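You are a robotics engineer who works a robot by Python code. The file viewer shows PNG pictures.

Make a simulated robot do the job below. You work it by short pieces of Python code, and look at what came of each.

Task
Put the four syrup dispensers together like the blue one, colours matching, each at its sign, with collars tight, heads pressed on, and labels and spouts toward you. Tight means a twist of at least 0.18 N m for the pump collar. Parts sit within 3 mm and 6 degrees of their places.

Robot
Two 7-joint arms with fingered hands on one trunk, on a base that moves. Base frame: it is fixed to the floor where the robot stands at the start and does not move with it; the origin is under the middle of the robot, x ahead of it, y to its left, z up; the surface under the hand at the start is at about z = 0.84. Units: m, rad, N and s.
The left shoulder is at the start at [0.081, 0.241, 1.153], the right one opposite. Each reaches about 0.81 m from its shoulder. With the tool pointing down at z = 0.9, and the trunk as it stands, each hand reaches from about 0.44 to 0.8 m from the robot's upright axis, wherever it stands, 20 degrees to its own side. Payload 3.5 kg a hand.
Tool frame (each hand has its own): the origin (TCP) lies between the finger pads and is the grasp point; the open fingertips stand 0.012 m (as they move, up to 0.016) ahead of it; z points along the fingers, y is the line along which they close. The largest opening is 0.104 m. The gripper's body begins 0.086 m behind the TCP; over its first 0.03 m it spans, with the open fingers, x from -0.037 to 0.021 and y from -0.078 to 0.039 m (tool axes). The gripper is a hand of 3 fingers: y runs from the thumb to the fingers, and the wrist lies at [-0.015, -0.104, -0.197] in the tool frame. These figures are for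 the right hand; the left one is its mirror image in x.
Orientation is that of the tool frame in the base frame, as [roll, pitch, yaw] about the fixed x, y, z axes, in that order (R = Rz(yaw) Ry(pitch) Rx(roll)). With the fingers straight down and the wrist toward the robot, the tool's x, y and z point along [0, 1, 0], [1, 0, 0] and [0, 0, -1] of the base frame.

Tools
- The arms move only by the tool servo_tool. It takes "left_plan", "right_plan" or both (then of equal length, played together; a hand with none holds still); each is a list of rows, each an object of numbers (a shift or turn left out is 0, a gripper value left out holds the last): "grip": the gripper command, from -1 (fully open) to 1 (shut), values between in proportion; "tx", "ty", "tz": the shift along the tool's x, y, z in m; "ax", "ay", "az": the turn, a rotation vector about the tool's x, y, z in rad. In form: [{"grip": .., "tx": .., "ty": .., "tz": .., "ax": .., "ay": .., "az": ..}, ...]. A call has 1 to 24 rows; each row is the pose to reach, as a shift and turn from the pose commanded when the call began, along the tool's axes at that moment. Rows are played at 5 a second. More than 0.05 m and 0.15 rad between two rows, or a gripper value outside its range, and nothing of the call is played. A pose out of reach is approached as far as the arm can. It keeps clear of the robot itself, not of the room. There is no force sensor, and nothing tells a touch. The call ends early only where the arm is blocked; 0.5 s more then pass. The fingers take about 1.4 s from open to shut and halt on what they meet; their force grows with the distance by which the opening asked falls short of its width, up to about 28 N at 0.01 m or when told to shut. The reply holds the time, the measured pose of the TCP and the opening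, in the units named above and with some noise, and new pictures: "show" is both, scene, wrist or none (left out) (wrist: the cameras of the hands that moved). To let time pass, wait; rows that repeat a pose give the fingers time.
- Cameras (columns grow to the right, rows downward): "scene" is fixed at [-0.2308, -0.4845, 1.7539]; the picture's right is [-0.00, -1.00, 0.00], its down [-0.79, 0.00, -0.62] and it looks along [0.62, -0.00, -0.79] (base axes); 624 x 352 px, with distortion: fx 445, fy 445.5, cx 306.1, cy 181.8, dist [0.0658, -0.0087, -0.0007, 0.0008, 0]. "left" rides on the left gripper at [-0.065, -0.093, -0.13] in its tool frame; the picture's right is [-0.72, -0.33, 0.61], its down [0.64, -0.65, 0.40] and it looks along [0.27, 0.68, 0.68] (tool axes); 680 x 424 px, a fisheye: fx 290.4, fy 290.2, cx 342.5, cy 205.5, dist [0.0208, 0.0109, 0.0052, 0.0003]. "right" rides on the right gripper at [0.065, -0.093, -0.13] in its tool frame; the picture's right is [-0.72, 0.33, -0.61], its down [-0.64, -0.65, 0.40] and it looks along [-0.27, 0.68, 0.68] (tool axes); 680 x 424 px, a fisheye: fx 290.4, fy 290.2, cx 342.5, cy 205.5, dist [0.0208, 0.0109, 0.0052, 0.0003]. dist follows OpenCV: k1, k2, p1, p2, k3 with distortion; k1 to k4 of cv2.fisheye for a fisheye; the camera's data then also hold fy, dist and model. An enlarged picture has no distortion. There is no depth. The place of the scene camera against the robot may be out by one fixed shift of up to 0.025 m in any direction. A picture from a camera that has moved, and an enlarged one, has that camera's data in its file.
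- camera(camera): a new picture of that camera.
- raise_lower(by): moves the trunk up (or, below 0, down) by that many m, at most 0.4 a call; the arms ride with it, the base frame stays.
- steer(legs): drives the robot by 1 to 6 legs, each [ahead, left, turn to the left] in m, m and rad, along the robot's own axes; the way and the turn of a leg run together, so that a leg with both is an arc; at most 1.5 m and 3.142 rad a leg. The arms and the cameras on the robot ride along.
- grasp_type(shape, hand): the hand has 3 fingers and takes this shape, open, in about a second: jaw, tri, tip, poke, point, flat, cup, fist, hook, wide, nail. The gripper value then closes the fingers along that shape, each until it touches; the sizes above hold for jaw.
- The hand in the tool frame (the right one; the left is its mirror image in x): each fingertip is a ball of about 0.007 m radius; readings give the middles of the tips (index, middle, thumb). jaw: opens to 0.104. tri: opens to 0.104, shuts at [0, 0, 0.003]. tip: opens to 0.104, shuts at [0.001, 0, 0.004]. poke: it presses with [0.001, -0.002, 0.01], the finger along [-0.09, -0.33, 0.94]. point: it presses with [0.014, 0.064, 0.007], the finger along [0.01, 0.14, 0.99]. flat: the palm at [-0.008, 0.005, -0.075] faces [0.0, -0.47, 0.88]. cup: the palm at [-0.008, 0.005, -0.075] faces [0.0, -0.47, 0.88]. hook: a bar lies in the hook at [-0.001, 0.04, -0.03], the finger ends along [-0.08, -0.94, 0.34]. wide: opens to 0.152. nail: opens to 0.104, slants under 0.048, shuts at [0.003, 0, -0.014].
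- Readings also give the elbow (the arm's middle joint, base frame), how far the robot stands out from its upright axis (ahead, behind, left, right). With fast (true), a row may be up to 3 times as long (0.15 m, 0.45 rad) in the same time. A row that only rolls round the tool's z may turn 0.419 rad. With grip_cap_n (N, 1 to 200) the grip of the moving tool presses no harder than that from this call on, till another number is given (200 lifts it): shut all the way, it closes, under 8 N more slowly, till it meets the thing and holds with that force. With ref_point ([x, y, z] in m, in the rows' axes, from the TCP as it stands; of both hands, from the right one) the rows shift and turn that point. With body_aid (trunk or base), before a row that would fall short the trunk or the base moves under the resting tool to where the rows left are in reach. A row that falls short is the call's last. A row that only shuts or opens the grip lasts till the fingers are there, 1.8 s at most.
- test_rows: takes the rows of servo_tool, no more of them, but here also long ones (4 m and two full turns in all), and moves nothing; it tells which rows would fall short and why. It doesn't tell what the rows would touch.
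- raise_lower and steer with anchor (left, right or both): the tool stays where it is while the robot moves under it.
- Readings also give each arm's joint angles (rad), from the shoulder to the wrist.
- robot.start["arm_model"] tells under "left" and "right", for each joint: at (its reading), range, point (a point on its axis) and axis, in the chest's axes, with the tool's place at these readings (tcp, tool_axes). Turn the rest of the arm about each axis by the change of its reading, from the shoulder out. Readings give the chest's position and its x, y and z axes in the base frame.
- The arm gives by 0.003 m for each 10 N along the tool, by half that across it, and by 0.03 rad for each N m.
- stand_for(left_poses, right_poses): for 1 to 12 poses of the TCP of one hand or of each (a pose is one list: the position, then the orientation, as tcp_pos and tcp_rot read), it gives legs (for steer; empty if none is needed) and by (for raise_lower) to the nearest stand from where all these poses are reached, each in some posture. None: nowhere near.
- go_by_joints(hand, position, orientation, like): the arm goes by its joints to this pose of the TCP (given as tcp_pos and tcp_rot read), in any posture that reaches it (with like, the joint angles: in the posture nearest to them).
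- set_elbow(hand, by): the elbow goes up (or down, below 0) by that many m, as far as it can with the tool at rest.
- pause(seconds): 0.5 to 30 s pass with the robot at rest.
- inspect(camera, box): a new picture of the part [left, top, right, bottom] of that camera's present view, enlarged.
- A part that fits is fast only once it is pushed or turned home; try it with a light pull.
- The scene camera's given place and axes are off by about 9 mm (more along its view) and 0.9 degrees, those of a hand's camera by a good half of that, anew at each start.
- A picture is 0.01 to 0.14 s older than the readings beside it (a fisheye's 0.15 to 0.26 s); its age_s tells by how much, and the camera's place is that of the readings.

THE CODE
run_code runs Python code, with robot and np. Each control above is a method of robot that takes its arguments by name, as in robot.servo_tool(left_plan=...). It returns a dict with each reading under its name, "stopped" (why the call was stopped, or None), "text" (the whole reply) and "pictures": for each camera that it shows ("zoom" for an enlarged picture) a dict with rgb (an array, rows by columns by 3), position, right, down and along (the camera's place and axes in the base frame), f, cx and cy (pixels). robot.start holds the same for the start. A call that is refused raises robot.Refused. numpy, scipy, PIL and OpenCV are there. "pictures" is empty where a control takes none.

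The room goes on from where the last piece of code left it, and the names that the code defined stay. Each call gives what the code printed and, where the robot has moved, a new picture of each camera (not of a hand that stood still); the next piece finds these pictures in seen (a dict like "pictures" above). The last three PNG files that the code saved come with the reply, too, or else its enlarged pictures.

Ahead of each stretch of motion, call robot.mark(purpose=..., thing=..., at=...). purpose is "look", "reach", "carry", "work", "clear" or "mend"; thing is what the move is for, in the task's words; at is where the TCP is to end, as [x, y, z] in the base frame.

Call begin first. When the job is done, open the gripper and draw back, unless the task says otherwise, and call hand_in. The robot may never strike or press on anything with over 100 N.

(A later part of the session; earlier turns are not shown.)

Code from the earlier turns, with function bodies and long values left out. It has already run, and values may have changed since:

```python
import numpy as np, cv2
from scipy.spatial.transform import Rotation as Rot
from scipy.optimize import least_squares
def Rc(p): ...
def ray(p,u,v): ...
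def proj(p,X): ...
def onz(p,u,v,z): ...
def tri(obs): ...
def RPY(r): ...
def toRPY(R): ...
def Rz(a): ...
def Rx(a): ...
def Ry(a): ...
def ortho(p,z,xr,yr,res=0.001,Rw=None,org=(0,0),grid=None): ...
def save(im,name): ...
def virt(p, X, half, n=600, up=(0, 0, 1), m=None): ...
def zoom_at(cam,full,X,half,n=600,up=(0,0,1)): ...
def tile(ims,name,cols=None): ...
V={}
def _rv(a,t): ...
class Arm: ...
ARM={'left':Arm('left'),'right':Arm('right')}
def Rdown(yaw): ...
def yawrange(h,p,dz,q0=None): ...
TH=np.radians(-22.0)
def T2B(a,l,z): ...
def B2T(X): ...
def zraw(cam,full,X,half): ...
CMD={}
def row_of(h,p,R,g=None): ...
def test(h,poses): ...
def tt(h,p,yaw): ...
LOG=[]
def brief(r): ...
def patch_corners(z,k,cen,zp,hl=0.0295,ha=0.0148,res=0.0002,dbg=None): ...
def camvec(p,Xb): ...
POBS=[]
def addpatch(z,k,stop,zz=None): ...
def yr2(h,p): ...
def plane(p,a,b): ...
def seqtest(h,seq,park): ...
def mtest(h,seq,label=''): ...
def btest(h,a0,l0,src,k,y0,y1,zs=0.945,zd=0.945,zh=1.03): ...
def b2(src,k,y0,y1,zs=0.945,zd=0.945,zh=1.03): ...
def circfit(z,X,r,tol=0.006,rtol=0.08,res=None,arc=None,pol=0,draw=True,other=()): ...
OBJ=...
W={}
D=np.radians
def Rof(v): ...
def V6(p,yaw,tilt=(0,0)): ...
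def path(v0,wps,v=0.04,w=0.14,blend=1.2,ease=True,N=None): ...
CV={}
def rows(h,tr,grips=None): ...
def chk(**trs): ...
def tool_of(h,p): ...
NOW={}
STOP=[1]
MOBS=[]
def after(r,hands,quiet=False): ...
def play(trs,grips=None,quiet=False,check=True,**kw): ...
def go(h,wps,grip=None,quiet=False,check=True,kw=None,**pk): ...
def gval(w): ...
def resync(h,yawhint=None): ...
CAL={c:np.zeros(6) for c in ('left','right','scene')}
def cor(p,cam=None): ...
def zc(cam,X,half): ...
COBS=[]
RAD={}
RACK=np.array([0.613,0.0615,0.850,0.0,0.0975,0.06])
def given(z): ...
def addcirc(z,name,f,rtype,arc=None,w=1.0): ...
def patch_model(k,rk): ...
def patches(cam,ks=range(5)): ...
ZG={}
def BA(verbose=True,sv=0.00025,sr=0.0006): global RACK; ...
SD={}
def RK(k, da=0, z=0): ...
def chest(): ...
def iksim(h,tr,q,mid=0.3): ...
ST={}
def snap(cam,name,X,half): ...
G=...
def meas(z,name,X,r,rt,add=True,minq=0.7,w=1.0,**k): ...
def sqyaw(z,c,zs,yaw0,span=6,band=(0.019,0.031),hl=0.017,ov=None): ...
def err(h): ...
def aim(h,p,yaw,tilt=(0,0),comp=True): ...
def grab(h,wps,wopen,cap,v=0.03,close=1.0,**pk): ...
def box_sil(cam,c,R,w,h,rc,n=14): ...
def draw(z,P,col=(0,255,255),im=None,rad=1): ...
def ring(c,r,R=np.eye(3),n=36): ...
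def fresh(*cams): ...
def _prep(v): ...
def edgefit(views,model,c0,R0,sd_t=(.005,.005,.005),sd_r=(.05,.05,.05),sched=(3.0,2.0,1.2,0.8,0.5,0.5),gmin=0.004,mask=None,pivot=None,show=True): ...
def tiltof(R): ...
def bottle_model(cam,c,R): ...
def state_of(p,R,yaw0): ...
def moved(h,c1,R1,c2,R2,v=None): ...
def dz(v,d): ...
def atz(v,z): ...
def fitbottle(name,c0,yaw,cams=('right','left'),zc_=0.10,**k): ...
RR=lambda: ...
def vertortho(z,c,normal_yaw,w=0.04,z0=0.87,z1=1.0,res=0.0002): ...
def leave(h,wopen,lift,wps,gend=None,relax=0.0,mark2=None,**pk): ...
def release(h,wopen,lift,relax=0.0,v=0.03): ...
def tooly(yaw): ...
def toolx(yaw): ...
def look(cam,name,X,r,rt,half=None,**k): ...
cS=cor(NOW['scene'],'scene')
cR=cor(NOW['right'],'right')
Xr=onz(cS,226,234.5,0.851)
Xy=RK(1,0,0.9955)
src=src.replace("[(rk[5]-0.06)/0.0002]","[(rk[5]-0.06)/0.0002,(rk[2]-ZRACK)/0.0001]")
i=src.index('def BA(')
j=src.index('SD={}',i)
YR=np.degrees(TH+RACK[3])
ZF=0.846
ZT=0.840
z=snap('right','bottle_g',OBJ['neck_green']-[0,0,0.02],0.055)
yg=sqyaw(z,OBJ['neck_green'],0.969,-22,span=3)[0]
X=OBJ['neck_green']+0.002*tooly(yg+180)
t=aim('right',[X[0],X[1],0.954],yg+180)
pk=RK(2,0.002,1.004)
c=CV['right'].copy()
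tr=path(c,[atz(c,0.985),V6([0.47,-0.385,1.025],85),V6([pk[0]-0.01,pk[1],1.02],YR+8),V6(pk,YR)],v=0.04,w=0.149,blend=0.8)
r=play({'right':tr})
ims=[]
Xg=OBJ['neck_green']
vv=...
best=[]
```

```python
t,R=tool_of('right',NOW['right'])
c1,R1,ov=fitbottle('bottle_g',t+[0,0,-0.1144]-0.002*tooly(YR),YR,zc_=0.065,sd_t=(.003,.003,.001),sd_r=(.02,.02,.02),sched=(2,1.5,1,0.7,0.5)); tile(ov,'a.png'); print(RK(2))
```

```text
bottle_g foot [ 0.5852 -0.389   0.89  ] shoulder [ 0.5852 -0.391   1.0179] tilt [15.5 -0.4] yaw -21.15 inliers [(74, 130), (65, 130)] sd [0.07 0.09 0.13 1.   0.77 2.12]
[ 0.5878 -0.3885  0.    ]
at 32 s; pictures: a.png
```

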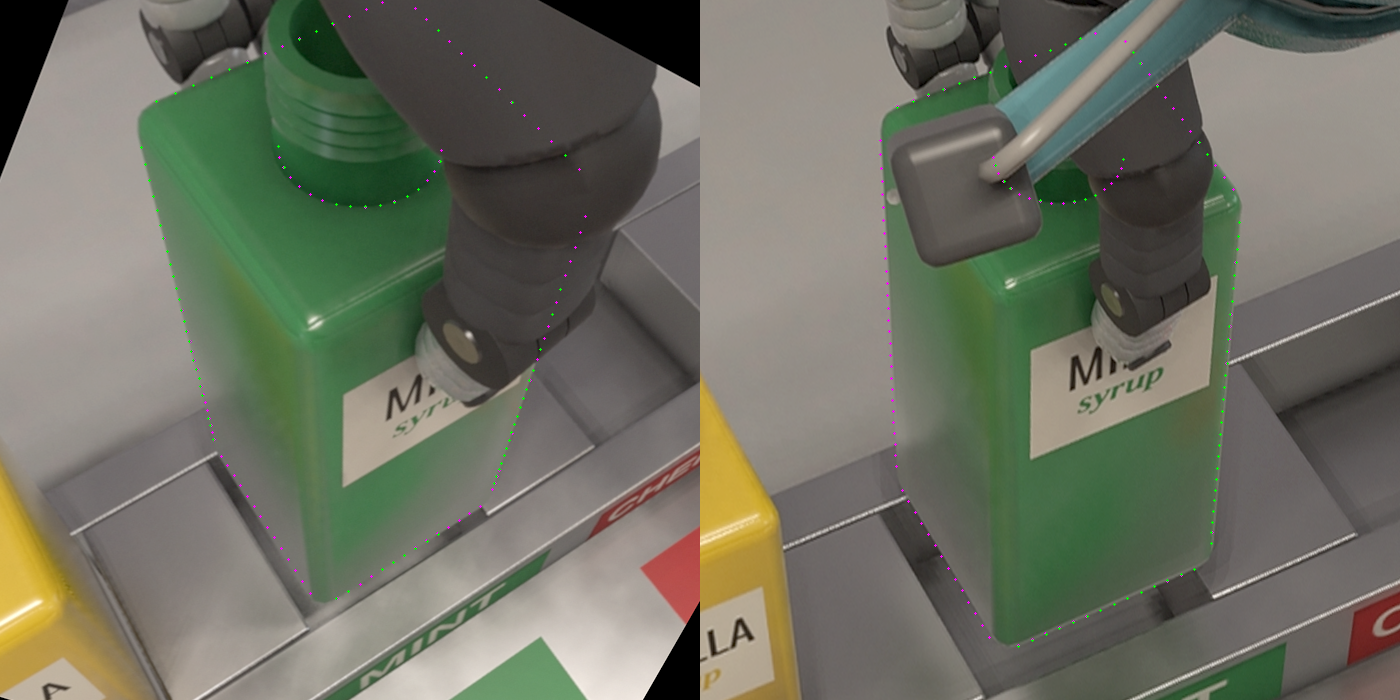

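```python
for m in MOBS: print(m[0],np.round(m[1]*1e3,1),np.round(m[2]*1e3,1))
for L in LOG[1:]:
    Cp=np.array(L['chest position']); CR=np.array(L['chest axes']).T; p,R,_=ARM['right'].fk(L['right_joint angles']); p=Cp+CR@p; R=CR@R
    s1=state_of(p,R,0); s2=state_of(np.array(L['right_tcp_pos']),RPY(L['right_tcp_rot']),0)
    print(L['clock'],'FK',p,'%.2f'%np.degrees(s1[3]),np.round(s1[4:]*1e3,1),'| rd',s2[:3],'%.2f'%np.degrees(s2[3]),np.round(s2[4:]*1e3,1),L['robot x, y, heading'],L['chest position'],L['left_tcp_pos'])
Vw,views=BA(sv=0.002,sr=0.006)
for v,e in zip(views,Vw):
    o=[o for o in POBS+COBS if (o['cam'],o['stop'])==v][0]
    g=dict(position=o['pos'],right=o['R'][:,0],down=o['R'][:,1],along=o['R'][:,2]); t,R=tool_of(v[0],g); s1=state_of(t,R,0)
    R2=o['R']@Rot.from_rotvec(e[3:]).as_matrix(); g2=dict(position=o['pos']+o['R']@e[:3],right=R2[:,0],down=R2[:,1],along=R2[:,2]); t2_,R2=tool_of(v[0],g2); s2=state_of(t2_,R2,0)
    print(v,'given',s1[:3],'%.2f'%np.degrees(s1[3]),np.round(s1[4:]*1e3,1),' pnp',s2[:3],'%.2f'%np.degrees(s2[3]),np.round(s2[4:]*1e3,1))
```

```text
right [ 1.1 -0.9 -0.1] [ 1.6 -1.8  0.5]
right [ 0.3 -0.9  1.3] [ 3.  -1.7 -1.5]
right [1.1 0.7 1.6] [ 2.6 -1.7  1.3]
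right [ 0.9 -0.6  0.5] [-0.1 -0.5  1.2]
right [ 2.  -0.6  0.2] [-1.3  0.9  0.9]
right [ 0.7 -0.1  2.4] [1.4 1.4 0.2]
right [-1.3 -0.8 -0.5] [ 0.2 -0.9  1.4]
right [ 0.5 -0.2  1.9] [-1.1 -1.   0.3]
right [1.  1.  0.4] [ 3.4  2.2 -2.2]
6.7 FK [ 0.2266 -0.5896  1.0502] -151.85 [ 1.9 -3.2] | rd [ 0.2258 -0.5903  1.0506] -151.88 [ 2.6 -2.7] [-0.001, -0.0028, 0.001] [0.0227, 0.0, 1.3068] [0.41, -0.0141, 1.3581]
10.0 FK [ 0.2254 -0.6009  0.9524] -152.79 [ 2.9 -3.2] | rd [ 0.2246 -0.6009  0.9517] -152.80 [ 3.4 -2.3] [-0.001, -0.0028, 0.001] [0.0227, -0.0001, 1.3068] [0.4099, -0.0141, 1.3581]
14.2 FK [ 0.6251 -0.2964  1.0018] -21.19 [-1.4 -1.4] | rd [ 0.6257 -0.2966  1.0014] -21.24 [-3.7 -1.3] [-0.001, -0.0028, 0.001] [0.0229, -0.0002, 1.3067] [0.41, -0.0144, 1.3581]
15.7 FK [ 0.6274 -0.2965  0.9594] -21.60 [-10.5  14.3] | rd [ 0.6268 -0.2968  0.9594] -21.59 [-10.8  13.5] [-0.001, -0.0028, 0.001] [0.0229, -0.0001, 1.3069] [0.4102, -0.0142, 1.358]
16.5 FK [ 0.6273 -0.2961  0.9583] -21.57 [-8.8  9.6] | rd [ 0.6268 -0.2958  0.9586] -21.59 [-9.8  7.8] [-0.001, -0.0028, 0.001] [0.0225, 0.0001, 1.3071] [0.4098, -0.014, 1.3582]
19.1 FK [ 0.6258 -0.2978  1.0248] -21.95 [-4.1  1.3] | rd [ 0.625  -0.2974  1.0243] -21.82 [-4.3  0. ] [-0.001, -0.0028, 0.001] [0.0227, -0.0001, 1.307] [0.41, -0.0141, 1.3581]
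24.1 FK [ 0.3857 -0.359   1.0345] 158.12 [ 3.6 -0.7] | rd [ 0.3869 -0.3587  1.0363] 158.10 [4.7 0.9] [-0.001, -0.0028, 0.001] [0.0221, 0.0005, 1.3039] [0.4103, -0.0139, 1.3581]
26.8 FK [ 0.3859 -0.3605  0.9525] 157.94 [ 2.9 -1.8] | rd [ 0.3857 -0.3607  0.9525] 157.99 [4.7 0.9] [-0.001, -0.0028, 0.001] [0.0221, 0.0004, 1.3039] [0.4103, -0.0139, 1.358]
32.0 FK [ 0.5875 -0.3882  1.003 ] -21.48 [4.9 3.2] | rd [ 0.589  -0.3893  1.0041] -21.47 [6.7 3.4] [-0.001, -0.0028, 0.001] [0.0223, 0.0004, 1.3037] [0.4105, -0.014, 1.358]
left [ 1.5 -1.1 -2.8 -2.9  4.3 -0.7] sd [1.8 1.7 1.7 3.5 3.2 3.6]
right [  5.5   3.5   3.1 -10.2  -4.6  -5.6] sd [0.9 1.  1.  3.  2.8 3.1]
scene [ 6.8  1.3  5.3 -9.7 -0.9 -2.1] sd [2.5 1.8 2.6 1.7 2.4 2.9]
rack [0.6139 0.0559 0.846  0.0092 0.0982 0.06  ] sd [1.4 1.1 0.1] rms mm [0.09 0.07] view corr max [0.9 0.9 1.6 3.4 5.6 6.7] rad {'col_in': 6.67, 'neck': 10.03, 'sl_in': 6.52, 'sl_out': 11.98}
('left', 0) given [ 0.4087 -0.0132  1.2093] -0.04 [ 1.3 -1.5]  pnp [ 0.4098 -0.0135  1.2087] -0.04 [-0.1 -0.1]
('left', 1) given [ 0.4111 -0.0133  1.3577] -0.01 [-1.4  1.5]  pnp [ 0.4092 -0.0138  1.358 ] -0.09 [-0.  2.]
('left', 4) given [ 0.4096 -0.0138  1.3583] -0.12 [ 0.6 -0.6]  pnp [ 0.4097 -0.0136  1.3585] -0.05 [-0.3 -0.1]
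('left', 8) given [ 0.4099 -0.0133  1.3583] -0.10 [ 0.3 -0.6]  pnp [ 0.4098 -0.0135  1.3583] -0.08 [-0.4  0.4]
('right', 0) given [ 0.3812 -0.4206  1.1593] 0.09 [0.5 0.1]  pnp [ 0.3808 -0.4211  1.1591] -0.01 [-0.2  1. ]
('right', 1) given [ 0.3815 -0.421   1.3085] -0.02 [-0.2 -4.2]  pnp [ 0.3813 -0.4212  1.3078] -0.09 [-1.7 -1.2]
('right', 2) given [ 0.2245 -0.5898  1.0505] -151.85 [ 0.2 -2.1]  pnp [ 0.2245 -0.5888  1.0505] -151.93 [-0.5 -1.2]
('right', 3) given [ 0.2236 -0.6011  0.953 ] -152.88 [ 0.5 -0.4]  pnp [ 0.2229 -0.601   0.9524] -152.87 [0.6 0.6]
('right', 4) given [ 0.6246 -0.2973  1.003 ] -21.17 [-3.1 -4.4]  pnp [ 0.6241 -0.2973  1.003 ] -21.20 [-2.4 -3.2]
('right', 5) given [ 0.627  -0.2979  0.96  ] -21.53 [-10.3  13.4]  pnp [ 0.6276 -0.2981  0.9606] -21.64 [-10.6  12.7]
('right', 8) given [ 0.3856 -0.3596  1.0358] 158.18 [4.  1.5]  pnp [ 0.3864 -0.3594  1.0356] 158.08 [ 3.5 -0.7]
('right', 10) given [ 0.5877 -0.3899  1.0045] -21.60 [3.4 1. ]  pnp [ 0.5881 -0.3895  1.0047] -21.14 [4.6 4.9]
at 32 s; pictures: none, as the robot has not moved
```

```python
lib13 = r'''
VC={}
def cor(p,cam=None,stop=None):
    cam=cam or p['cam']; g=p.get('given',{k:np.array(p[k]) for k in ('position','right','down','along')}); q={k:v for k,v in p.items() if k!='_g'}; R=Rc(g)
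    st=p.get('stop',STOP[0] if stop is None else stop); e=CAL[cam]+VC.get((cam,st),0)
    R2=R@Rot.from_rotvec(e[3:]).as_matrix(); q.update(position=g['position']+R@e[:3],right=R2[:,0],down=R2[:,1],along=R2[:,2],given=g,cam=cam,stop=st); return q
def FBA(verbose=True):
    Vw,views=BA(verbose,sv=0.0007,sr=0.0025)
    for v,e in zip(views,Vw): VC[v]=e.copy()
def pnp(cam,stop=None,verbose=True,names=None):
    stop=STOP[0] if stop is None else stop
    Po=[o for o in POBS if o['cam']==cam and o['stop']==stop]; Co=[o for o in COBS if o['cam']==cam and o['stop']==stop and o['name'] in SD and SD[o['name']].max()<0.001 and (names is None or o['name'] in names)]
    if not Po+Co: return
    def res(e,det=False):
        E=CAL[cam]+e; dR=Rot.from_rotvec(E[3:]).as_matrix(); out=[]; raw=[]
        for o in Po+Co:
            d=o['d']@(o['R']@dR).T; c=o['pos']+o['R']@E[:3]
            if 'k' in o:
                t=(RACK[2]-c[2])/d[:,2]; r=(c+t[:,None]*d-patch_model(o['k'],RACK))[:,:2]; out.append((r/(0.00008+0.00025*t)[:,None]).ravel()); raw.append(r.ravel())
            else:
                C=OBJ[o['name']]; t=(C[2]-c[2])/d[:,2]; r=np.linalg.norm((c+t[:,None]*d-C)[:,:2],axis=1)-RAD[o['rt']]; out.append(r/(0.0002+0.0003*t)); raw.append(r)
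        if det: return np.concatenate(raw)
        r=np.concatenate(out); return np.r_[np.sign(r)*np.sqrt(8*(np.sqrt(1+r**2/4)-1)),e[:3]/0.0007,e[3:]/0.0025]
    f=least_squares(res,np.zeros(6),x_scale=1e-3); VC[cam,stop]=f.x
    if verbose: print(cam,'pnp',np.round(f.x*1e3,1),'rms %.2f'%(res(f.x,True).std()*1e3),len(Po),len(Co))
def truetool(h):
    "tool pose with this view's correction"
    g=NOW[h]; R=Rc(g); e=VC.get((h,STOP[0]),np.zeros(6)); R2=R@Rot.from_rotvec(e[3:]).as_matrix()
    return tool_of(h,dict(position=np.array(g['position'])+R@e[:3],right=R2[:,0],down=R2[:,1],along=R2[:,2]))
def err(h):
    t,R=truetool(h); return t-CV[h][:3], Rot.from_matrix(R@Rof(CV[h]).T).as_rotvec()
def locate(*cams,ks=range(5)):
    for c in cams:
        NOW[c]=robot.camera(camera=c)['pictures'][c]
        if c=='scene': continue
        POBS[:]=[o for o in POBS if not(o['cam']==c and o['stop']==STOP[0])]
        patches(c,ks); pnp(c)
'''
open('lib.py','a').write(lib13); exec(lib13)
BW,BRC,BH=0.055,0.0035,0.1285
patches('left'); FBA(); YR=np.degrees(TH+RACK[3]); print(OBJ['m1'],RK(1),YR)
t,R=truetool('right')
c1,R1,ov=fitbottle('bottle_g',t+[0,0,-0.1144]-0.002*tooly(YR),YR,zc_=0.065,sd_t=(.003,.003,.001),sd_r=(.02,.02,.02),sched=(2,1.5,1,0.7,0.5)); tile(ov,'a.png'); print(RK(2))
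```

```text
left patches (a,l error mm) [(0, [0.0, 0.4]), (1, [-0.1, 0.5]), (2, [-0.3, 0.6]), (3, [-0.6, 0.8]), (4, [-0.5, 1.0])]
left [ 1.8 -1.3 -3.1 -4.1  4.7 -1.3] sd [1.  1.  0.9 1.8 1.6 2.1]
right [  5.8   3.6   3.3 -11.2  -5.6  -6.6] sd [0.4 0.5 0.6 1.8 1.6 1.7]
scene [  7.6   1.    5.6 -10.   -1.6  -2.5] sd [1.5 1.4 1.6 1.3 1.5 1.8]
rack [0.6137 0.0557 0.846  0.0098 0.0982 0.06  ] sd [0.7 0.6 0.1] rms mm [0.09 0.07] view corr max [0.6 0.7 1.2 3.3 4.5 5.9] rad {'col_in': 6.67, 'neck': 10.03, 'sl_in': 6.52, 'sl_out': 11.97}
[ 0.6245 -0.2967  0.9963] [ 0.6238 -0.297   0.    ] -21.439140781851673
bottle_g foot [ 0.5854 -0.3891  0.8904] shoulder [ 0.5851 -0.3898  1.0189] tilt [ 5.  -2.3] yaw -20.81 inliers [(52, 130), (68, 130)] sd [0.07 0.11 0.15 0.83 0.72 2.36]
[ 0.5879 -0.3884  0.    ]
at 32 s; pictures: a.png
```

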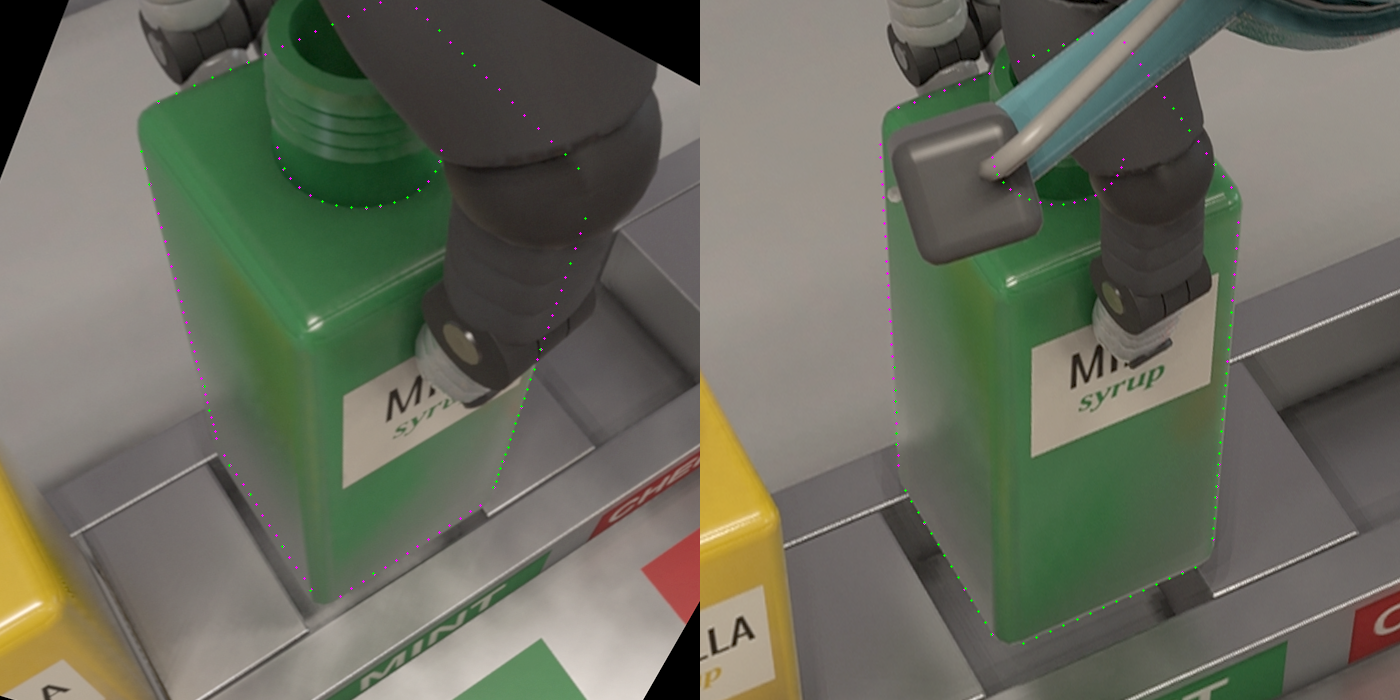

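```python
def seat(k,c1,R1):
    t2=moved('right',c1,R1,RK(k,0,ZF-0.0015),Rz(D(YR))); print(np.round((t2-CV['right'])*1e3,1))
    return go('right',[dz(t2,0.038),t2],v=0.012,blend=0.5)
r=seat(2,c1,R1)
Xr=OBJ['neck_red']; Xb_=OBJ['neck_brown']; c=CV['right']
def trial(X,y0,k,y1):
    a=path(c,[atz(c,1.03),V6([X[0],X[1],1.035],y0),V6([X[0],X[1],0.954],y0),V6([X[0],X[1],1.03],y0),V6(RK(k,0,1.02),y1),V6(RK(k,0,0.96),y1)]); return chk(right=a)[1][:200]
print(trial(Xr,169.2,3,YR)); print(trial(Xr,79.2,3,YR-90))
for y0,y1 in ((123.4,YR-90),(213.4,YR),(-146.6,YR),(-56.6,YR+90)): print(y0,trial(Xb_,y0,4,y1))
```

```text
[  2.7   1.2 -45.9 -11.   -4.9   2.3]
right tcp [ 0.5906 -0.3865  0.9613] -cmd mm [-1.6  1.4  3.3] rot mrad [-1.1 -1.6 -0.2] yaw -22.1 open 0.0488 q [1.274, 0.906, -1.504, 1.374, 0.794, -0.956, 1.127] t 33.7
right hand would fall short: row 12, 13, 14 (row 12: joint 6, 7 at its end (1 is at the shoulder); short by 0.012 m and 1.763 rad; another posture of the arm reaches the last pose
every row is in reach
123.4 every row is in reach
213.4 right hand would fall short: row 10, 11, 12, 13, 14, 15, 16 (row 10: joint 3, 7 at its end (1 is at the shoulder); short by 0.006 m and 1.012 rad; another posture of the arm reaches the last pose
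-146.6 right hand would fall short: row 11, 12, 13, 14 (row 11: joint 3, 7 at its end (1 is at the shoulder); short by 0.034 m and 0.244 rad; another posture of the arm reaches the last pose
-56.6 right hand would fall short: row 22, 23, 24 (row 22: the arm is stretched; short by 0.036 m and 0.175 rad; the last pose is in reach with the trunk moved by -0.25 m
at 34 s; pictures: scene, right
```

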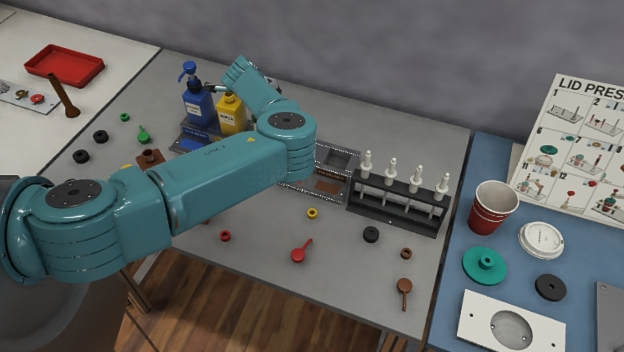

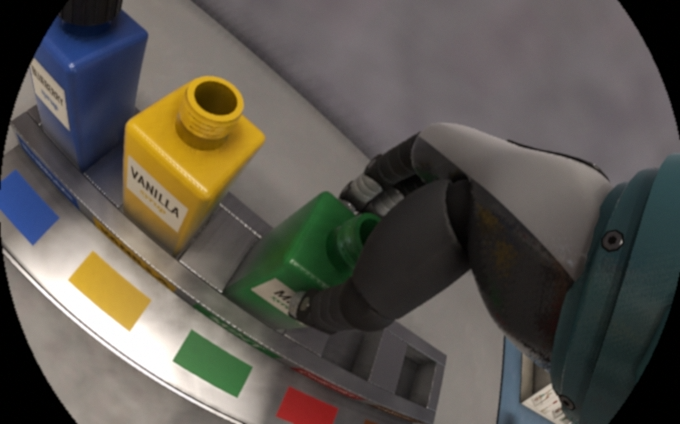

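```python
robot.mark(purpose='clear',thing='green bottle',at=[0.591,-0.387,1.025])
r=release('right',0.08,0.064,relax=0.0025)
X=OBJ['neck_red']+0.002*tooly(79.2)
robot.mark(purpose='reach',thing='red bottle',at=[float(X[0]),float(X[1]),0.954])
r=go('right',[V6([0.47,-0.31,1.045],30),V6([X[0],X[1],1.025],79.2)],grip=gval(0.082),w=0.149)
locate('right','left','scene'); ims=[]
look('right','neck_red',OBJ['neck_red'],0.010,'neck',pol=1,rtol=0.04,tol=0.004)
look('right','neck_brown',OBJ['neck_brown'],0.010,'neck',pol=1,rtol=0.04,tol=0.004)
look('left','m2',RK(2,0,0.9963),0.010,'neck',pol=1,rtol=0.04,tol=0.004); print(RK(2))
pnp('right'); tile(ims,'a.png')
```

```text
right tcp [ 0.591  -0.3884  1.026 ] -cmd mm [-1.3 -0.4  1.4] rot mrad [-3.2  2.1  2.5] yaw -22.1 open 0.081 q [1.386, 0.956, -1.475, 1.464, 0.88, -1.082, 1.066] t 36.3
right tcp [ 0.37   -0.2327  1.0272] -cmd mm [0.6 0.6 2.2] rot mrad [ 2.7 -6.3  1.1] yaw 79.2 open 0.0811 q [1.312, 1.264, -1.492, 2.073, 1.798, -0.894, -0.744] t 39.5
right patches (a,l error mm) [(1, [-0.8, 3.2])]
right pnp [-0.3  1.   0.  -5.4  1.1  4.6] rms 0.16 1 0
left patches (a,l error mm) [(0, [-0.2, 0.1]), (1, [-0.3, 0.2]), (2, [-0.4, 0.3])]
left pnp [-0.1 -0.  -0.1 -0.2  0.2 -0.8] rms 0.05 3 0
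neck_red right 13 [ 0.3688 -0.2364  0.9905] r 10.13 q 1.00
neck_brown right 13 [ 0.4335 -0.1368  0.9905] r 9.61 q 0.31
m2 left 13 [ 0.5883 -0.3879  0.9963] r 10.09 q 1.00
[ 0.5879 -0.3884  0.    ]
right pnp [ 0.4 -0.2  0.2 -7.9  0.4  6.9] rms 0.14 1 1
at 39 s; pictures: scene, right, a.png
```

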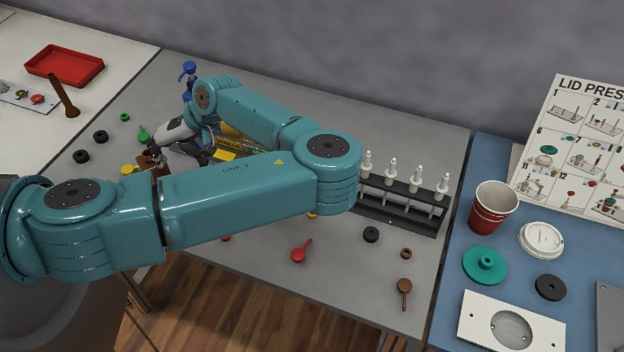

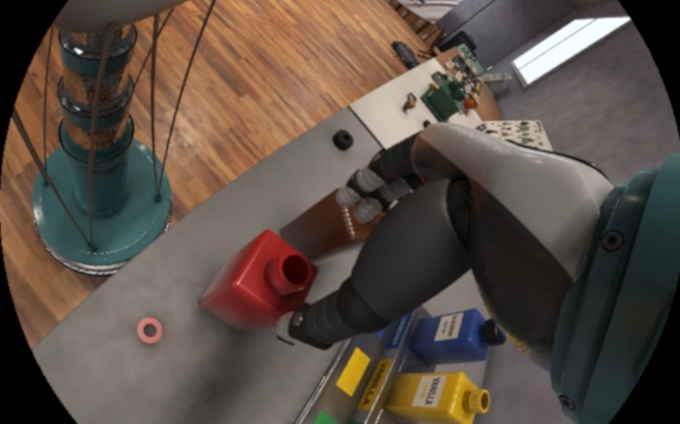

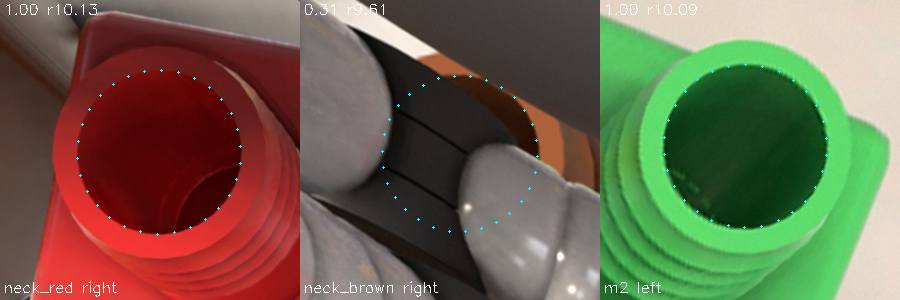

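```python
X=OBJ['neck_red']+0.002*tooly(79.2); t=aim('right',[X[0],X[1],0.954],79.2); t[4:]=0; print(np.round((t-CV['right'])*1e3,1))
r=grab('right',[atz(t,1.005),t],0.078,15); print(r['right_fingertips'])
assert 0.045<r['right_opening']<0.056
pk=RK(3,0,1.004)+0.002*tooly(YR-90)
robot.mark(purpose='carry',thing='red bottle',at=[float(pk[0]),float(pk[1]),0.96])
c=CV['right'].copy()
tr=path(c,[atz(c,0.985),V6([0.41,-0.33,1.02],20),V6([0.485,-0.455,1.025],-60),V6([pk[0],pk[1],1.02],YR-88),V6(pk,YR-90)],v=0.04,w=0.149,blend=0.8); print(len(tr))
r=play({'right':tr}); print(r['right_fingertips'])
locate('right','left','scene')
t,R=truetool('right')
c1,R1,ov=fitbottle('bottle_r',t+[0,0,-0.114]-0.002*tooly(YR-90),YR,zc_=0.065,sd_t=(.003,.003,.001),sd_r=(.02,.02,.02),sched=(2.5,1.5,1,0.7,0.5)); tile(ov,'a.png'); print(RK(3))
```

```text
[ -1.3   0.2 -72.9   8.7   0.    0. ]
right tcp [ 0.3687 -0.2331  0.9536] -cmd mm [ 0.6 -0.   1.6] rot mrad [ 1.  -2.  -1.5] yaw 79.7 open 0.049 q [1.208, 1.199, -1.595, 1.967, 1.752, -0.745, -0.852] t 42.6
[[0.006, 0.0299, 0.0034], [-0.0106, 0.03, 0.0044], [0.0002, -0.0361, 0.0026]]
25
Traceback (most recent call last):
  File "code46", line 8, in <module>
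    r=play({'right':tr}); print(r['right_fingertips'])
Exception: not in reach: right hand would fall short: row 22, 23, 24 (row 22: the arm is stretched; short by 0.008 m and 3.299 rad; another posture of the arm reaches the last pose
at 43 s; pictures: scene, right
```

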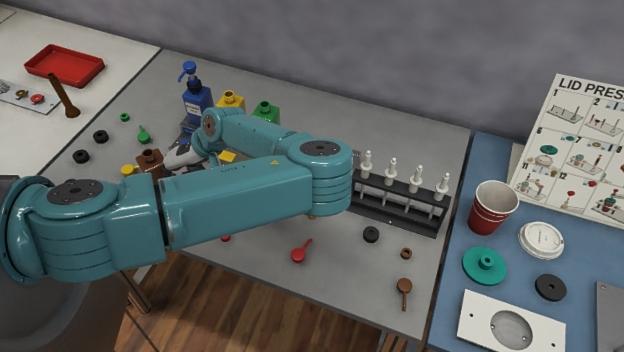

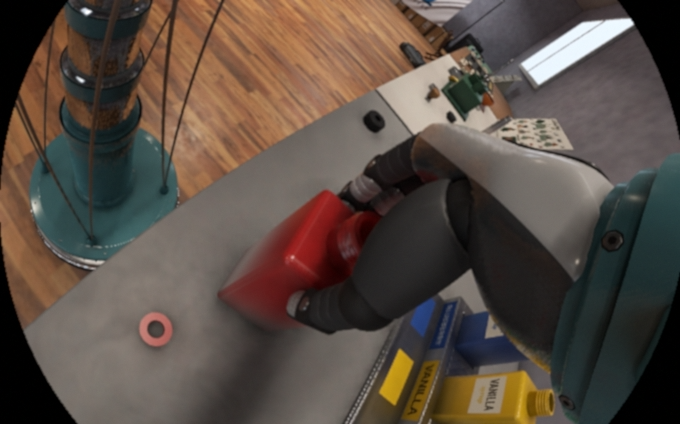

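```python
lib14 = r'''
def rows(h,tr,grips=None):
    CMD[h]=(CV[h][:3].copy(),Rof(CV[h])); out=[]; prev=np.zeros(3)
    for i,x in enumerate(tr):
        d=row_of(h,x[:3],Rof(x),None if grips is None else grips[i]); a=np.array([d['ax'],d['ay'],d['az']]); n=np.linalg.norm(a)
        if n>1e-6:
            b=a*(1-2*np.pi/n)
            if np.linalg.norm(b-prev)<np.linalg.norm(a-prev): a=b
        d['ax'],d['ay'],d['az']=map(float,a); prev=a; out.append(d)
    return out
'''
open('lib.py','a').write(lib14); exec(lib14)
tr=path(c,[atz(c,0.98),V6([0.41,-0.33,1.02],20),V6([0.485,-0.455,1.022],-60),V6([pk[0],pk[1],1.012],YR-88),V6(pk,YR-90)],v=0.045,w=0.149,blend=0.8); print(len(tr),chk(right=tr))
print(chk(right=np.vstack([tr[1::2],tr[-1:],dz(tr[-1],-0.047)])))
```

```text
25 (True, 'every row is in reach')
(True, 'every row is in reach')
at 43 s; pictures: scene
```

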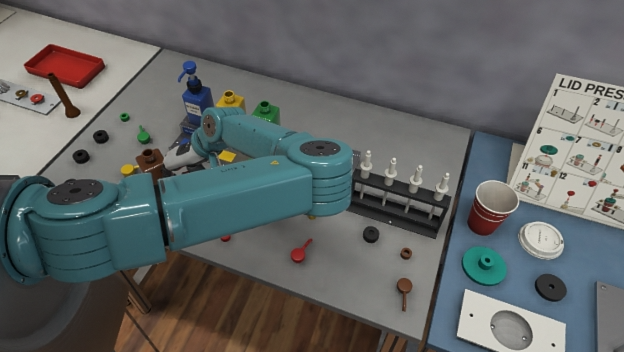

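```python
src=open('lib.py').read()
src=src.replace("""            for i,e in enumerate((0.45,0.85)):""","""            for i,e in enumerate((0.45,0.85) if ease is True else ease[:1]):""").replace("""            for i,e in enumerate((0.3,0.7)):""","""            for i,e in enumerate((0.3,0.7) if ease is True else ease[1:]):""")
open('lib.py','w').write(src); i=src.index('def path('); j=src.index('CV={}',i); exec(src[i:j])
tr=path(c,[V6([c[0],c[1],0.98],74),V6([0.41,-0.33,1.02],20),V6([0.485,-0.455,1.022],-60),V6([pk[0],pk[1],1.01],YR-88),V6(pk,YR-90)],v=0.045,w=0.149,blend=0.8,ease=(0.5,0.4)); print(len(tr)); print(tr[:3],tr[-4:])
assert len(tr)<=24
r=play({'right':tr}); print(r['right_fingertips'])
locate('right','left','scene')
t,R=truetool('right')
c1,R1,ov=fitbottle('bottle_r',t+[0,0,-0.114]-0.002*tooly(YR-90),YR,zc_=0.065,sd_t=(.003,.003,.001),sd_r=(.02,.02,.02),sched=(2.5,1.5,1,0.7,0.5)); tile(ov,'a.png'); print(RK(3))
```

```text
24
[[ 0.3689 -0.2347  0.9687  1.3181  0.      0.    ]
 [ 0.3734 -0.2453  0.9851  1.1724  0.      0.    ]
 [ 0.3799 -0.2603  0.9912  1.0268  0.      0.    ]] [[ 0.5271 -0.472   1.0144 -1.5954  0.      0.    ]
 [ 0.5383 -0.4765  1.0124 -1.741   0.      0.    ]
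 [ 0.5484 -0.4806  1.0082 -1.8867  0.      0.    ]
 [ 0.5513 -0.4817  1.004  -1.945   0.      0.    ]]
right tcp [ 0.5497 -0.4803  1.0048] -cmd mm [-1.5  1.5  0.8] rot mrad [6.3 2.4 6. ] yaw -111.4 open 0.0485 q [1.363, 0.611, -1.37, 0.766, 0.829, -1.768, 2.065] t 47.7
[[0.006, 0.0299, 0.0034], [-0.0106, 0.03, 0.0044], [0.0002, -0.0361, 0.0026]]
right patches (a,l error mm) []
left patches (a,l error mm) [(0, [-0.4, -0.5]), (1, [-0.5, -0.4]), (2, [-0.7, -0.3]), (3, [-0.9, -0.3]), (4, [-0.8, -0.1])]
left pnp [-0.3 -0.  -0.  -0.3 -0.4 -1.1] rms 0.07 5 0
bottle_r foot [ 0.5508 -0.4781  0.891 ] shoulder [ 0.5494 -0.479   1.0195] tilt [  6.3 -11. ] yaw -21.61 inliers [(57, 130), (84, 130)] sd [0.03 0.05 0.06 0.87 0.67 2.64]
[ 0.552  -0.4799  0.    ]
at 48 s; pictures: scene, right, a.png
```

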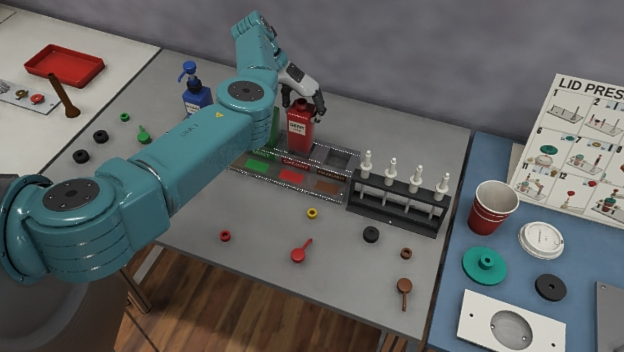

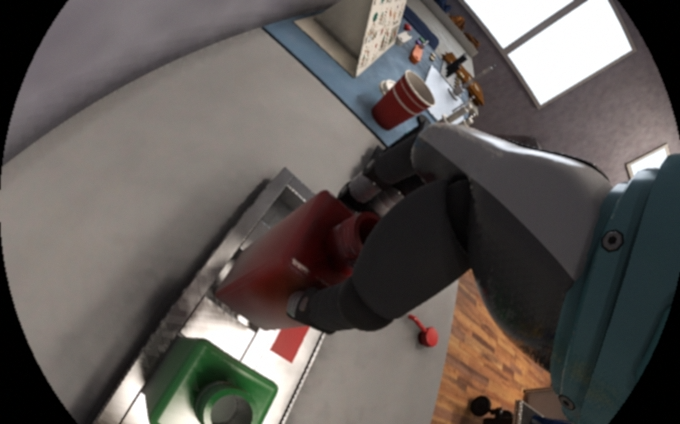

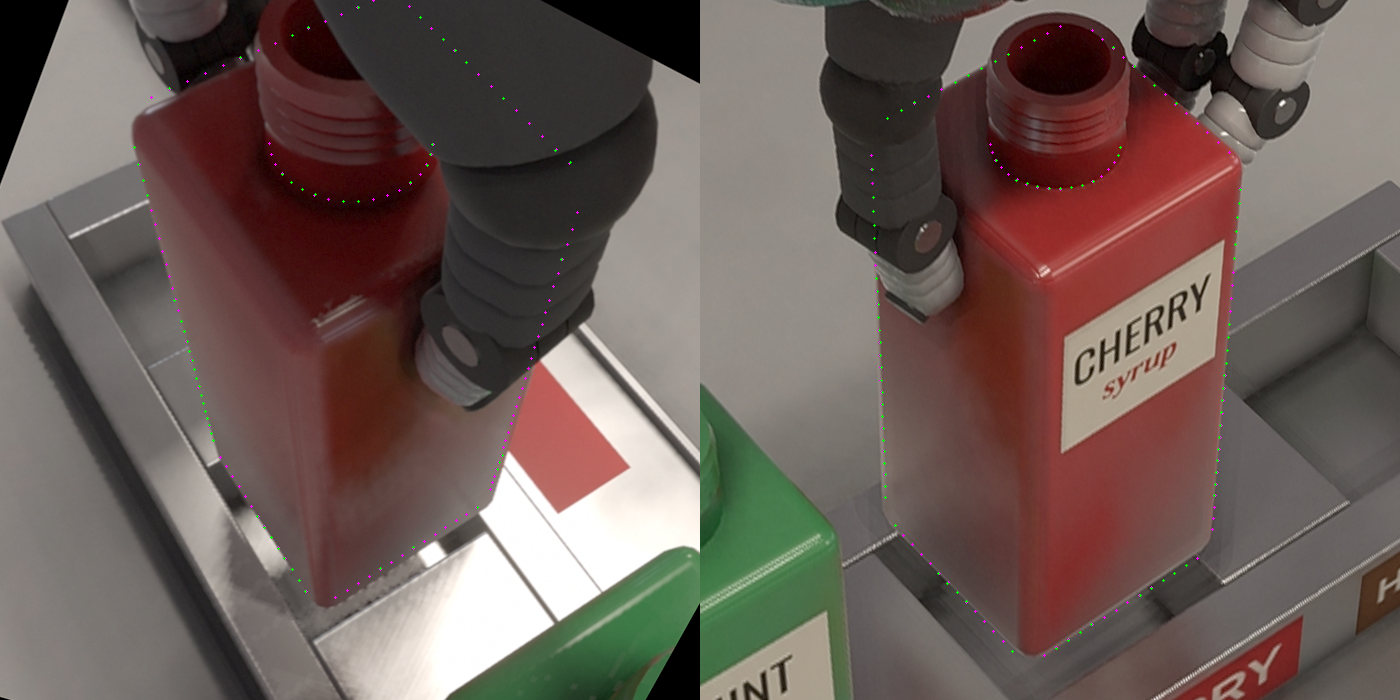

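```python
c2,R2,ov=fitbottle('bottle_r',c1,YR,cams=('scene','left'),zc_=0.065,sd_t=(.003,.003,.001),sd_r=(.02,.02,.02),sched=(2.5,1.5,1,0.7,0.5)); tile(ov,'a.png')
assert np.linalg.norm(c2-c1)<0.002
r=seat(3,(c1+c2)/2,Rot.from_matrix([R1,R2]).mean().as_matrix())
```

```text
bottle_r foot [ 0.551  -0.4783  0.8907] shoulder [ 0.5496 -0.4793  1.0192] tilt [  8.2 -10.9] yaw -21.04 inliers [(99, 130), (75, 130)] sd [0.05 0.03 0.07 0.62 0.79 2.07]
[  2.3  -0.8 -46.3  -2.1  -7.2  11. ]
right tcp [ 0.552  -0.4829  0.9603] -cmd mm [-1.5 -0.4  2.6] rot mrad [ 1.3 -0.2  4.4] yaw -111.6 open 0.0485 q [1.306, 0.497, -1.37, 0.539, 0.796, -1.635, 2.021] t 49.4
at 49 s; pictures: scene, right, a.png
```

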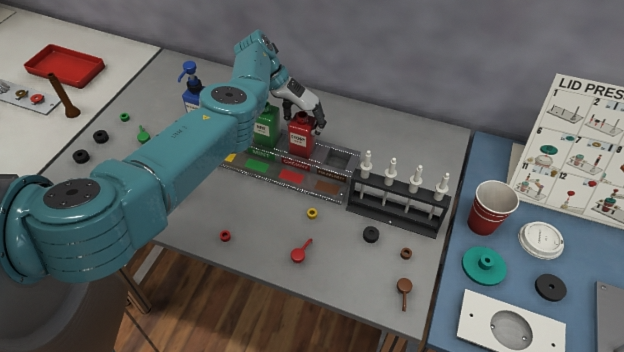

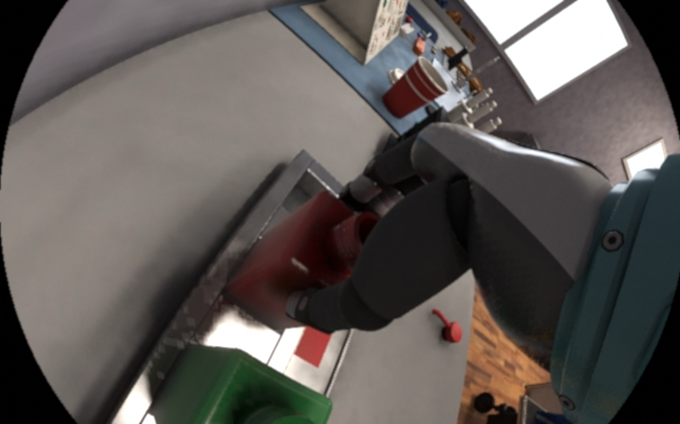

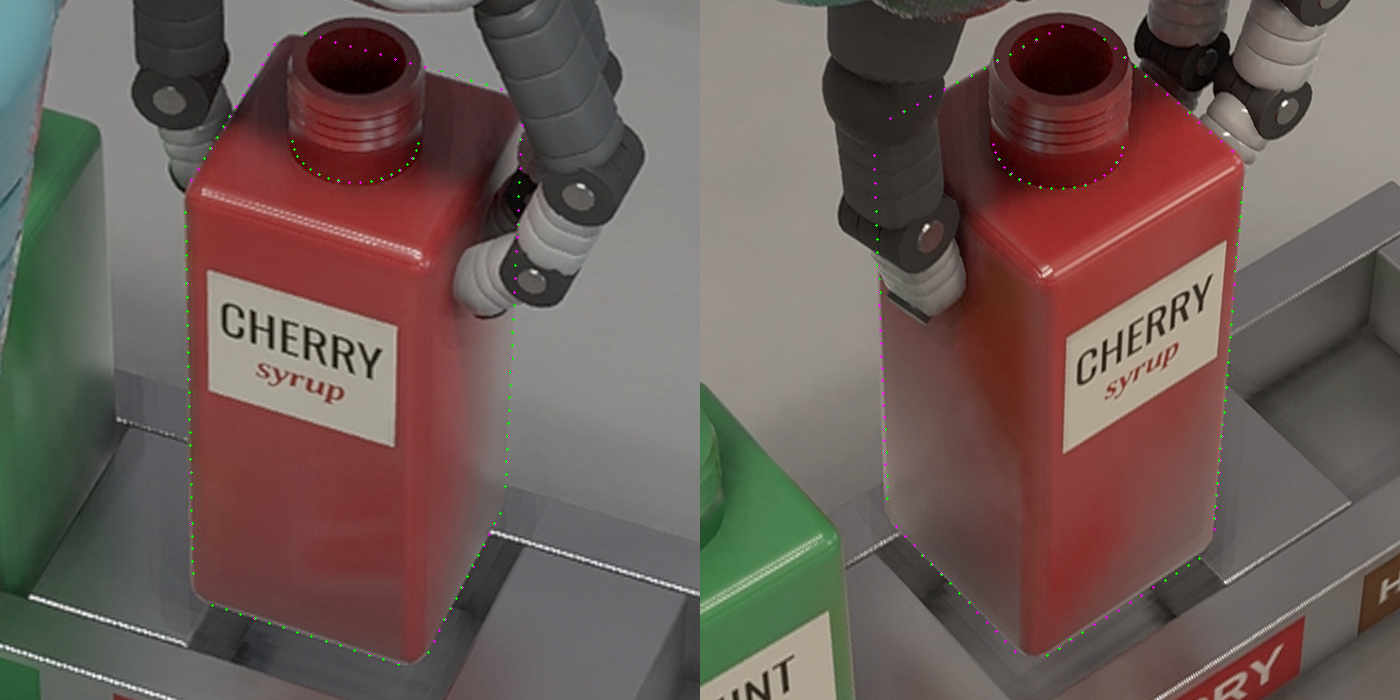

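```python
c=CV['right']
def trial(X,y0,k,y1,zg=0.954,zh=1.03):
    a=path(c,[atz(c,1.05),V6([X[0],X[1],1.05],y0),V6([X[0],X[1],zg],y0),V6([X[0],X[1],zg+0.07],y0),V6([0.42,-0.36,zg+0.07],(y0+y1)/2),V6(RK(k,0,zg+0.06),y1),V6(RK(k,0,zg),y1)]); return chk(right=a)[1][:160]
for y0 in (-100,-90,-80,-70): print(y0,trial(Xb_,y0,4,y0+125.2,0.986))
print(trial(Xb_,123.4,4,YR-90))
```

```text
-100 every row is in reach
-90 every row is in reach
-80 right hand would fall short: row 23, 24 (row 23: the arm is stretched; short by 0.01 m and 0.017 rad; the last pose is in reach with the trunk moved by -0.05 m
-70 right hand would fall short: row 23, 24 (row 23: the arm is stretched; short by 0.032 m and 0.07 rad; the last pose is in reach with the trunk moved by -0.15 m
every row is in reach
at 49 s; pictures: scene
```

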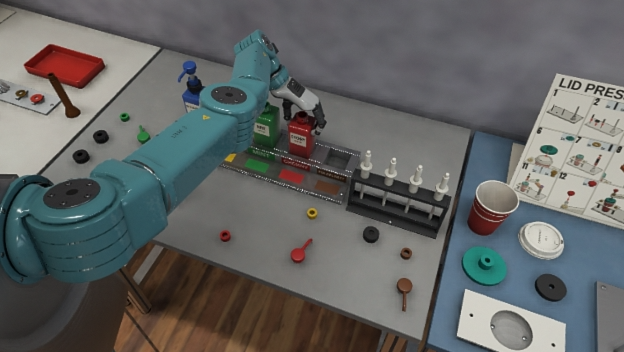

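```python
robot.mark(purpose='clear',thing='red bottle',at=[0.553,-0.482,1.025])
r=release('right',0.072,0.066,relax=0.002)
X=OBJ['neck_brown']+0.002*tooly(-100)+0.0015*toolx(-100)
robot.mark(purpose='reach',thing='brown bottle',at=[float(X[0]),float(X[1]),0.986])
r=go('right',[V6([0.47,-0.40,1.035],-108),V6([X[0],X[1],1.025],-100)],grip=gval(0.06))
locate('right','left','scene'); ims=[]
look('right','neck_brown',OBJ['neck_brown'],0.010,'neck',pol=1,rtol=0.04,tol=0.004)
look('right','sl_red',OBJ['sl_red'],0.012,'sl_out',rtol=0.04,tol=0.004)
for k in (2,3):
    for c in ('left','scene'): look(c,'m%d'%k,RK(k,0,0.9963),0.010,'neck',pol=1,rtol=0.04,tol=0.004)
    print(RK(k))
pnp('right'); tile(ims,'a.png',3)
```

```text
right tcp [ 0.5506 -0.4806  1.0272] -cmd mm [-2.9  1.9  1.5] rot mrad [ 1.9 -2.3 -1.4] yaw -111.6 open 0.0731 q [1.388, 0.62, -1.326, 0.787, 0.796, -1.819, 2.047] t 51.7
right tcp [ 0.4345 -0.1386  1.0262] -cmd mm [-0.6 -0.7  1.2] rot mrad [1.2 2.2 0.1] yaw -100.0 open 0.0601 q [1.92, 0.084, -2.26, 1.541, 1.854, -1.587, 3.007] t 55.5
right patches (a,l error mm) [(0, [-2.1, -0.2]), (1, [-2.1, -0.3]), (2, [-2.1, -0.2]), (3, [-2.0, 0.1]), (4, [-2.0, 0.5])]
right pnp [-1.9 -0.4 -0.1  2.   0.5  2.9] rms 0.09 5 0
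left patches (a,l error mm) []
neck_brown right 18 [ 0.4334 -0.1352  0.9905] r 10.09 q 1.00
sl_red right 18 [ 0.304  -0.302   0.8529] r 11.88 q 0.51
m2 left 18 [ 0.5911 -0.3914  0.9963] r 10.04 q 0.36
m2 scene 18 [ 0.5884 -0.3883  0.9963] r 10.05 q 0.93
[ 0.5879 -0.3884  0.    ]
m3 left 18 [ 0.5504 -0.4775  0.9963] r 10.14 q 0.38
m3 scene 18 [ 0.5525 -0.4809  0.9963] r 10.07 q 0.98
[ 0.552  -0.4799  0.    ]
right pnp [-2.5 -0.9 -0.2  1.1  2.2  1.6] rms 0.09 5 1
at 55 s; pictures: scene, right, a.png
```

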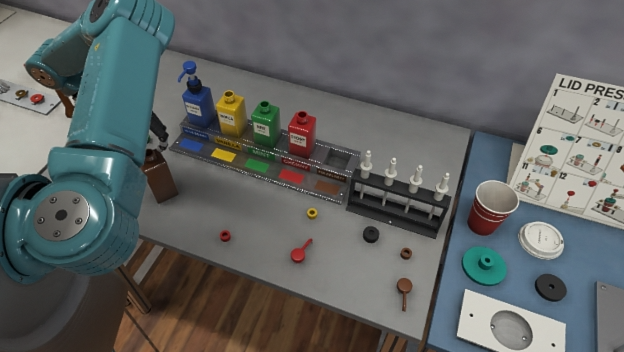

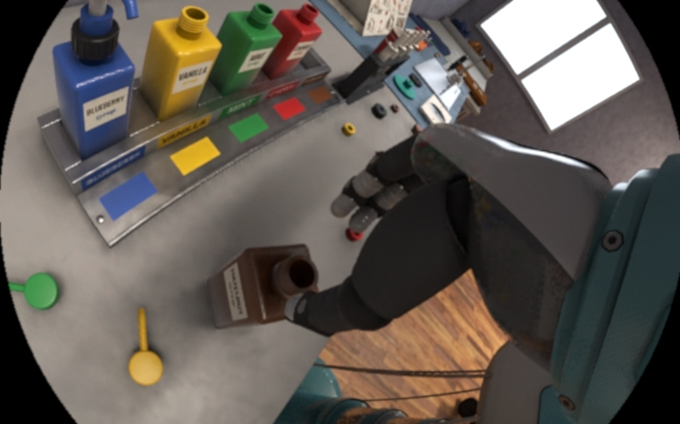

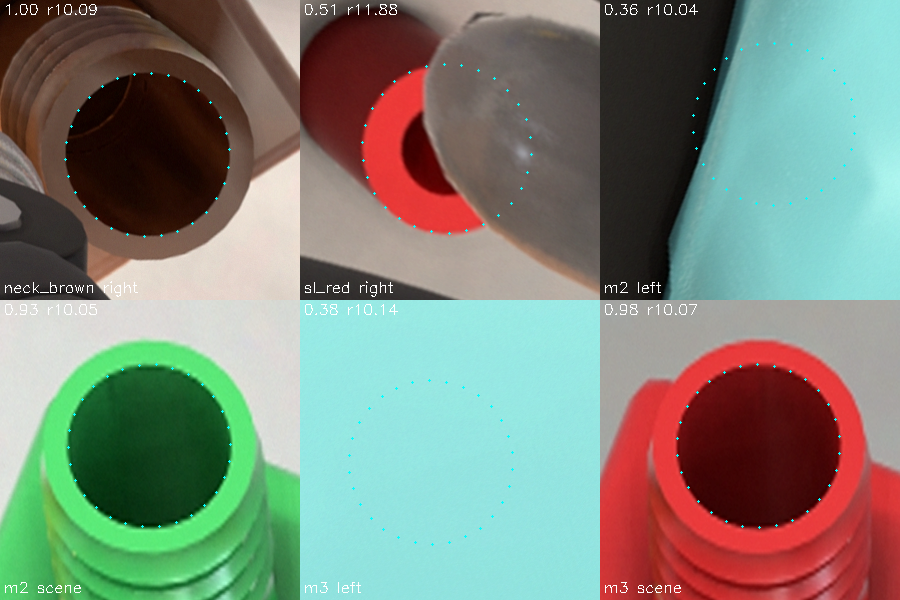

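```python
cR=cor(NOW['right'],'right'); cS=cor(NOW['scene'],'scene')
G['hd_yellow']=onz(cR,146,368,0.862); G['hd_green']=onz(cR,41,290,0.862); print(G['hd_yellow'],G['hd_green'])
for n in ('hd_yellow','hd_green'): snap('right',n,G[n],0.065)
PUMP={i+1:onz(cS,u,v,0.977) for i,(u,v) in enumerate(((366,164),(390,171),(416,179),(442,187)))}; print(PUMP)
for i in PUMP: snap('scene','pump%d'%i,PUMP[i]-[0,0,0.03],0.085)
snap('scene','hd_red',[0.25,-0.478,0.862],0.065); snap('scene','hd_brown',[0.183,-0.70,0.862],0.065); snap('scene','blue',RK(0,0,1.02),0.05)
X=OBJ['neck_brown']+0.002*tooly(-100)+0.0015*toolx(-100); t=aim('right',[X[0],X[1],0.986],-100); t[4:]=0; print(np.round((t-CV['right'])*1e3,1))
r=grab('right',[atz(t,1.012),t],0.046,20,v=0.02); print(r['right_fingertips'])
locate('right'); v=zc('right',[X[0],X[1],0.975],0.04); save(virt(v,[X[0],X[1],0.975],0.04,700)['rgb'],'a.png')
```

```text
[ 0.4932 -0.0348  0.862 ] [ 0.6071 -0.0496  0.862 ]
{1: array([ 0.4143, -0.6257,  0.977 ]), 2: array([ 0.3942, -0.6772,  0.977 ]), 3: array([ 0.3719, -0.7312,  0.977 ]), 4: array([ 0.3502, -0.7834,  0.977 ])}
[ -1.8   1.1 -39.4   1.1   0.    0. ]
right tcp [ 0.4318 -0.1361  0.9865] -cmd mm [-1.5  0.7  0.9] rot mrad [ 0.5  3.4 -2.1] yaw -99.9 open 0.0225 q [1.887, 0.002, -2.382, 1.499, 1.894, -1.459, 3.009] t 58.0
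[[0.0067, 0.0179, 0.0047], [-0.0117, 0.015, 0.0042], [0.0, -0.0209, 0.0025]]
right patches (a,l error mm) [(0, [-1.1, -0.1]), (1, [-1.0, -0.2]), (2, [-1.0, -0.3]), (3, [-1.1, -0.3]), (4, [-1.1, -0.1])]
right pnp [-1.2 -0.4  0.2  0.8  0.3  1. ] rms 0.07 5 0
at 58 s; pictures: scene, right, a.png
```

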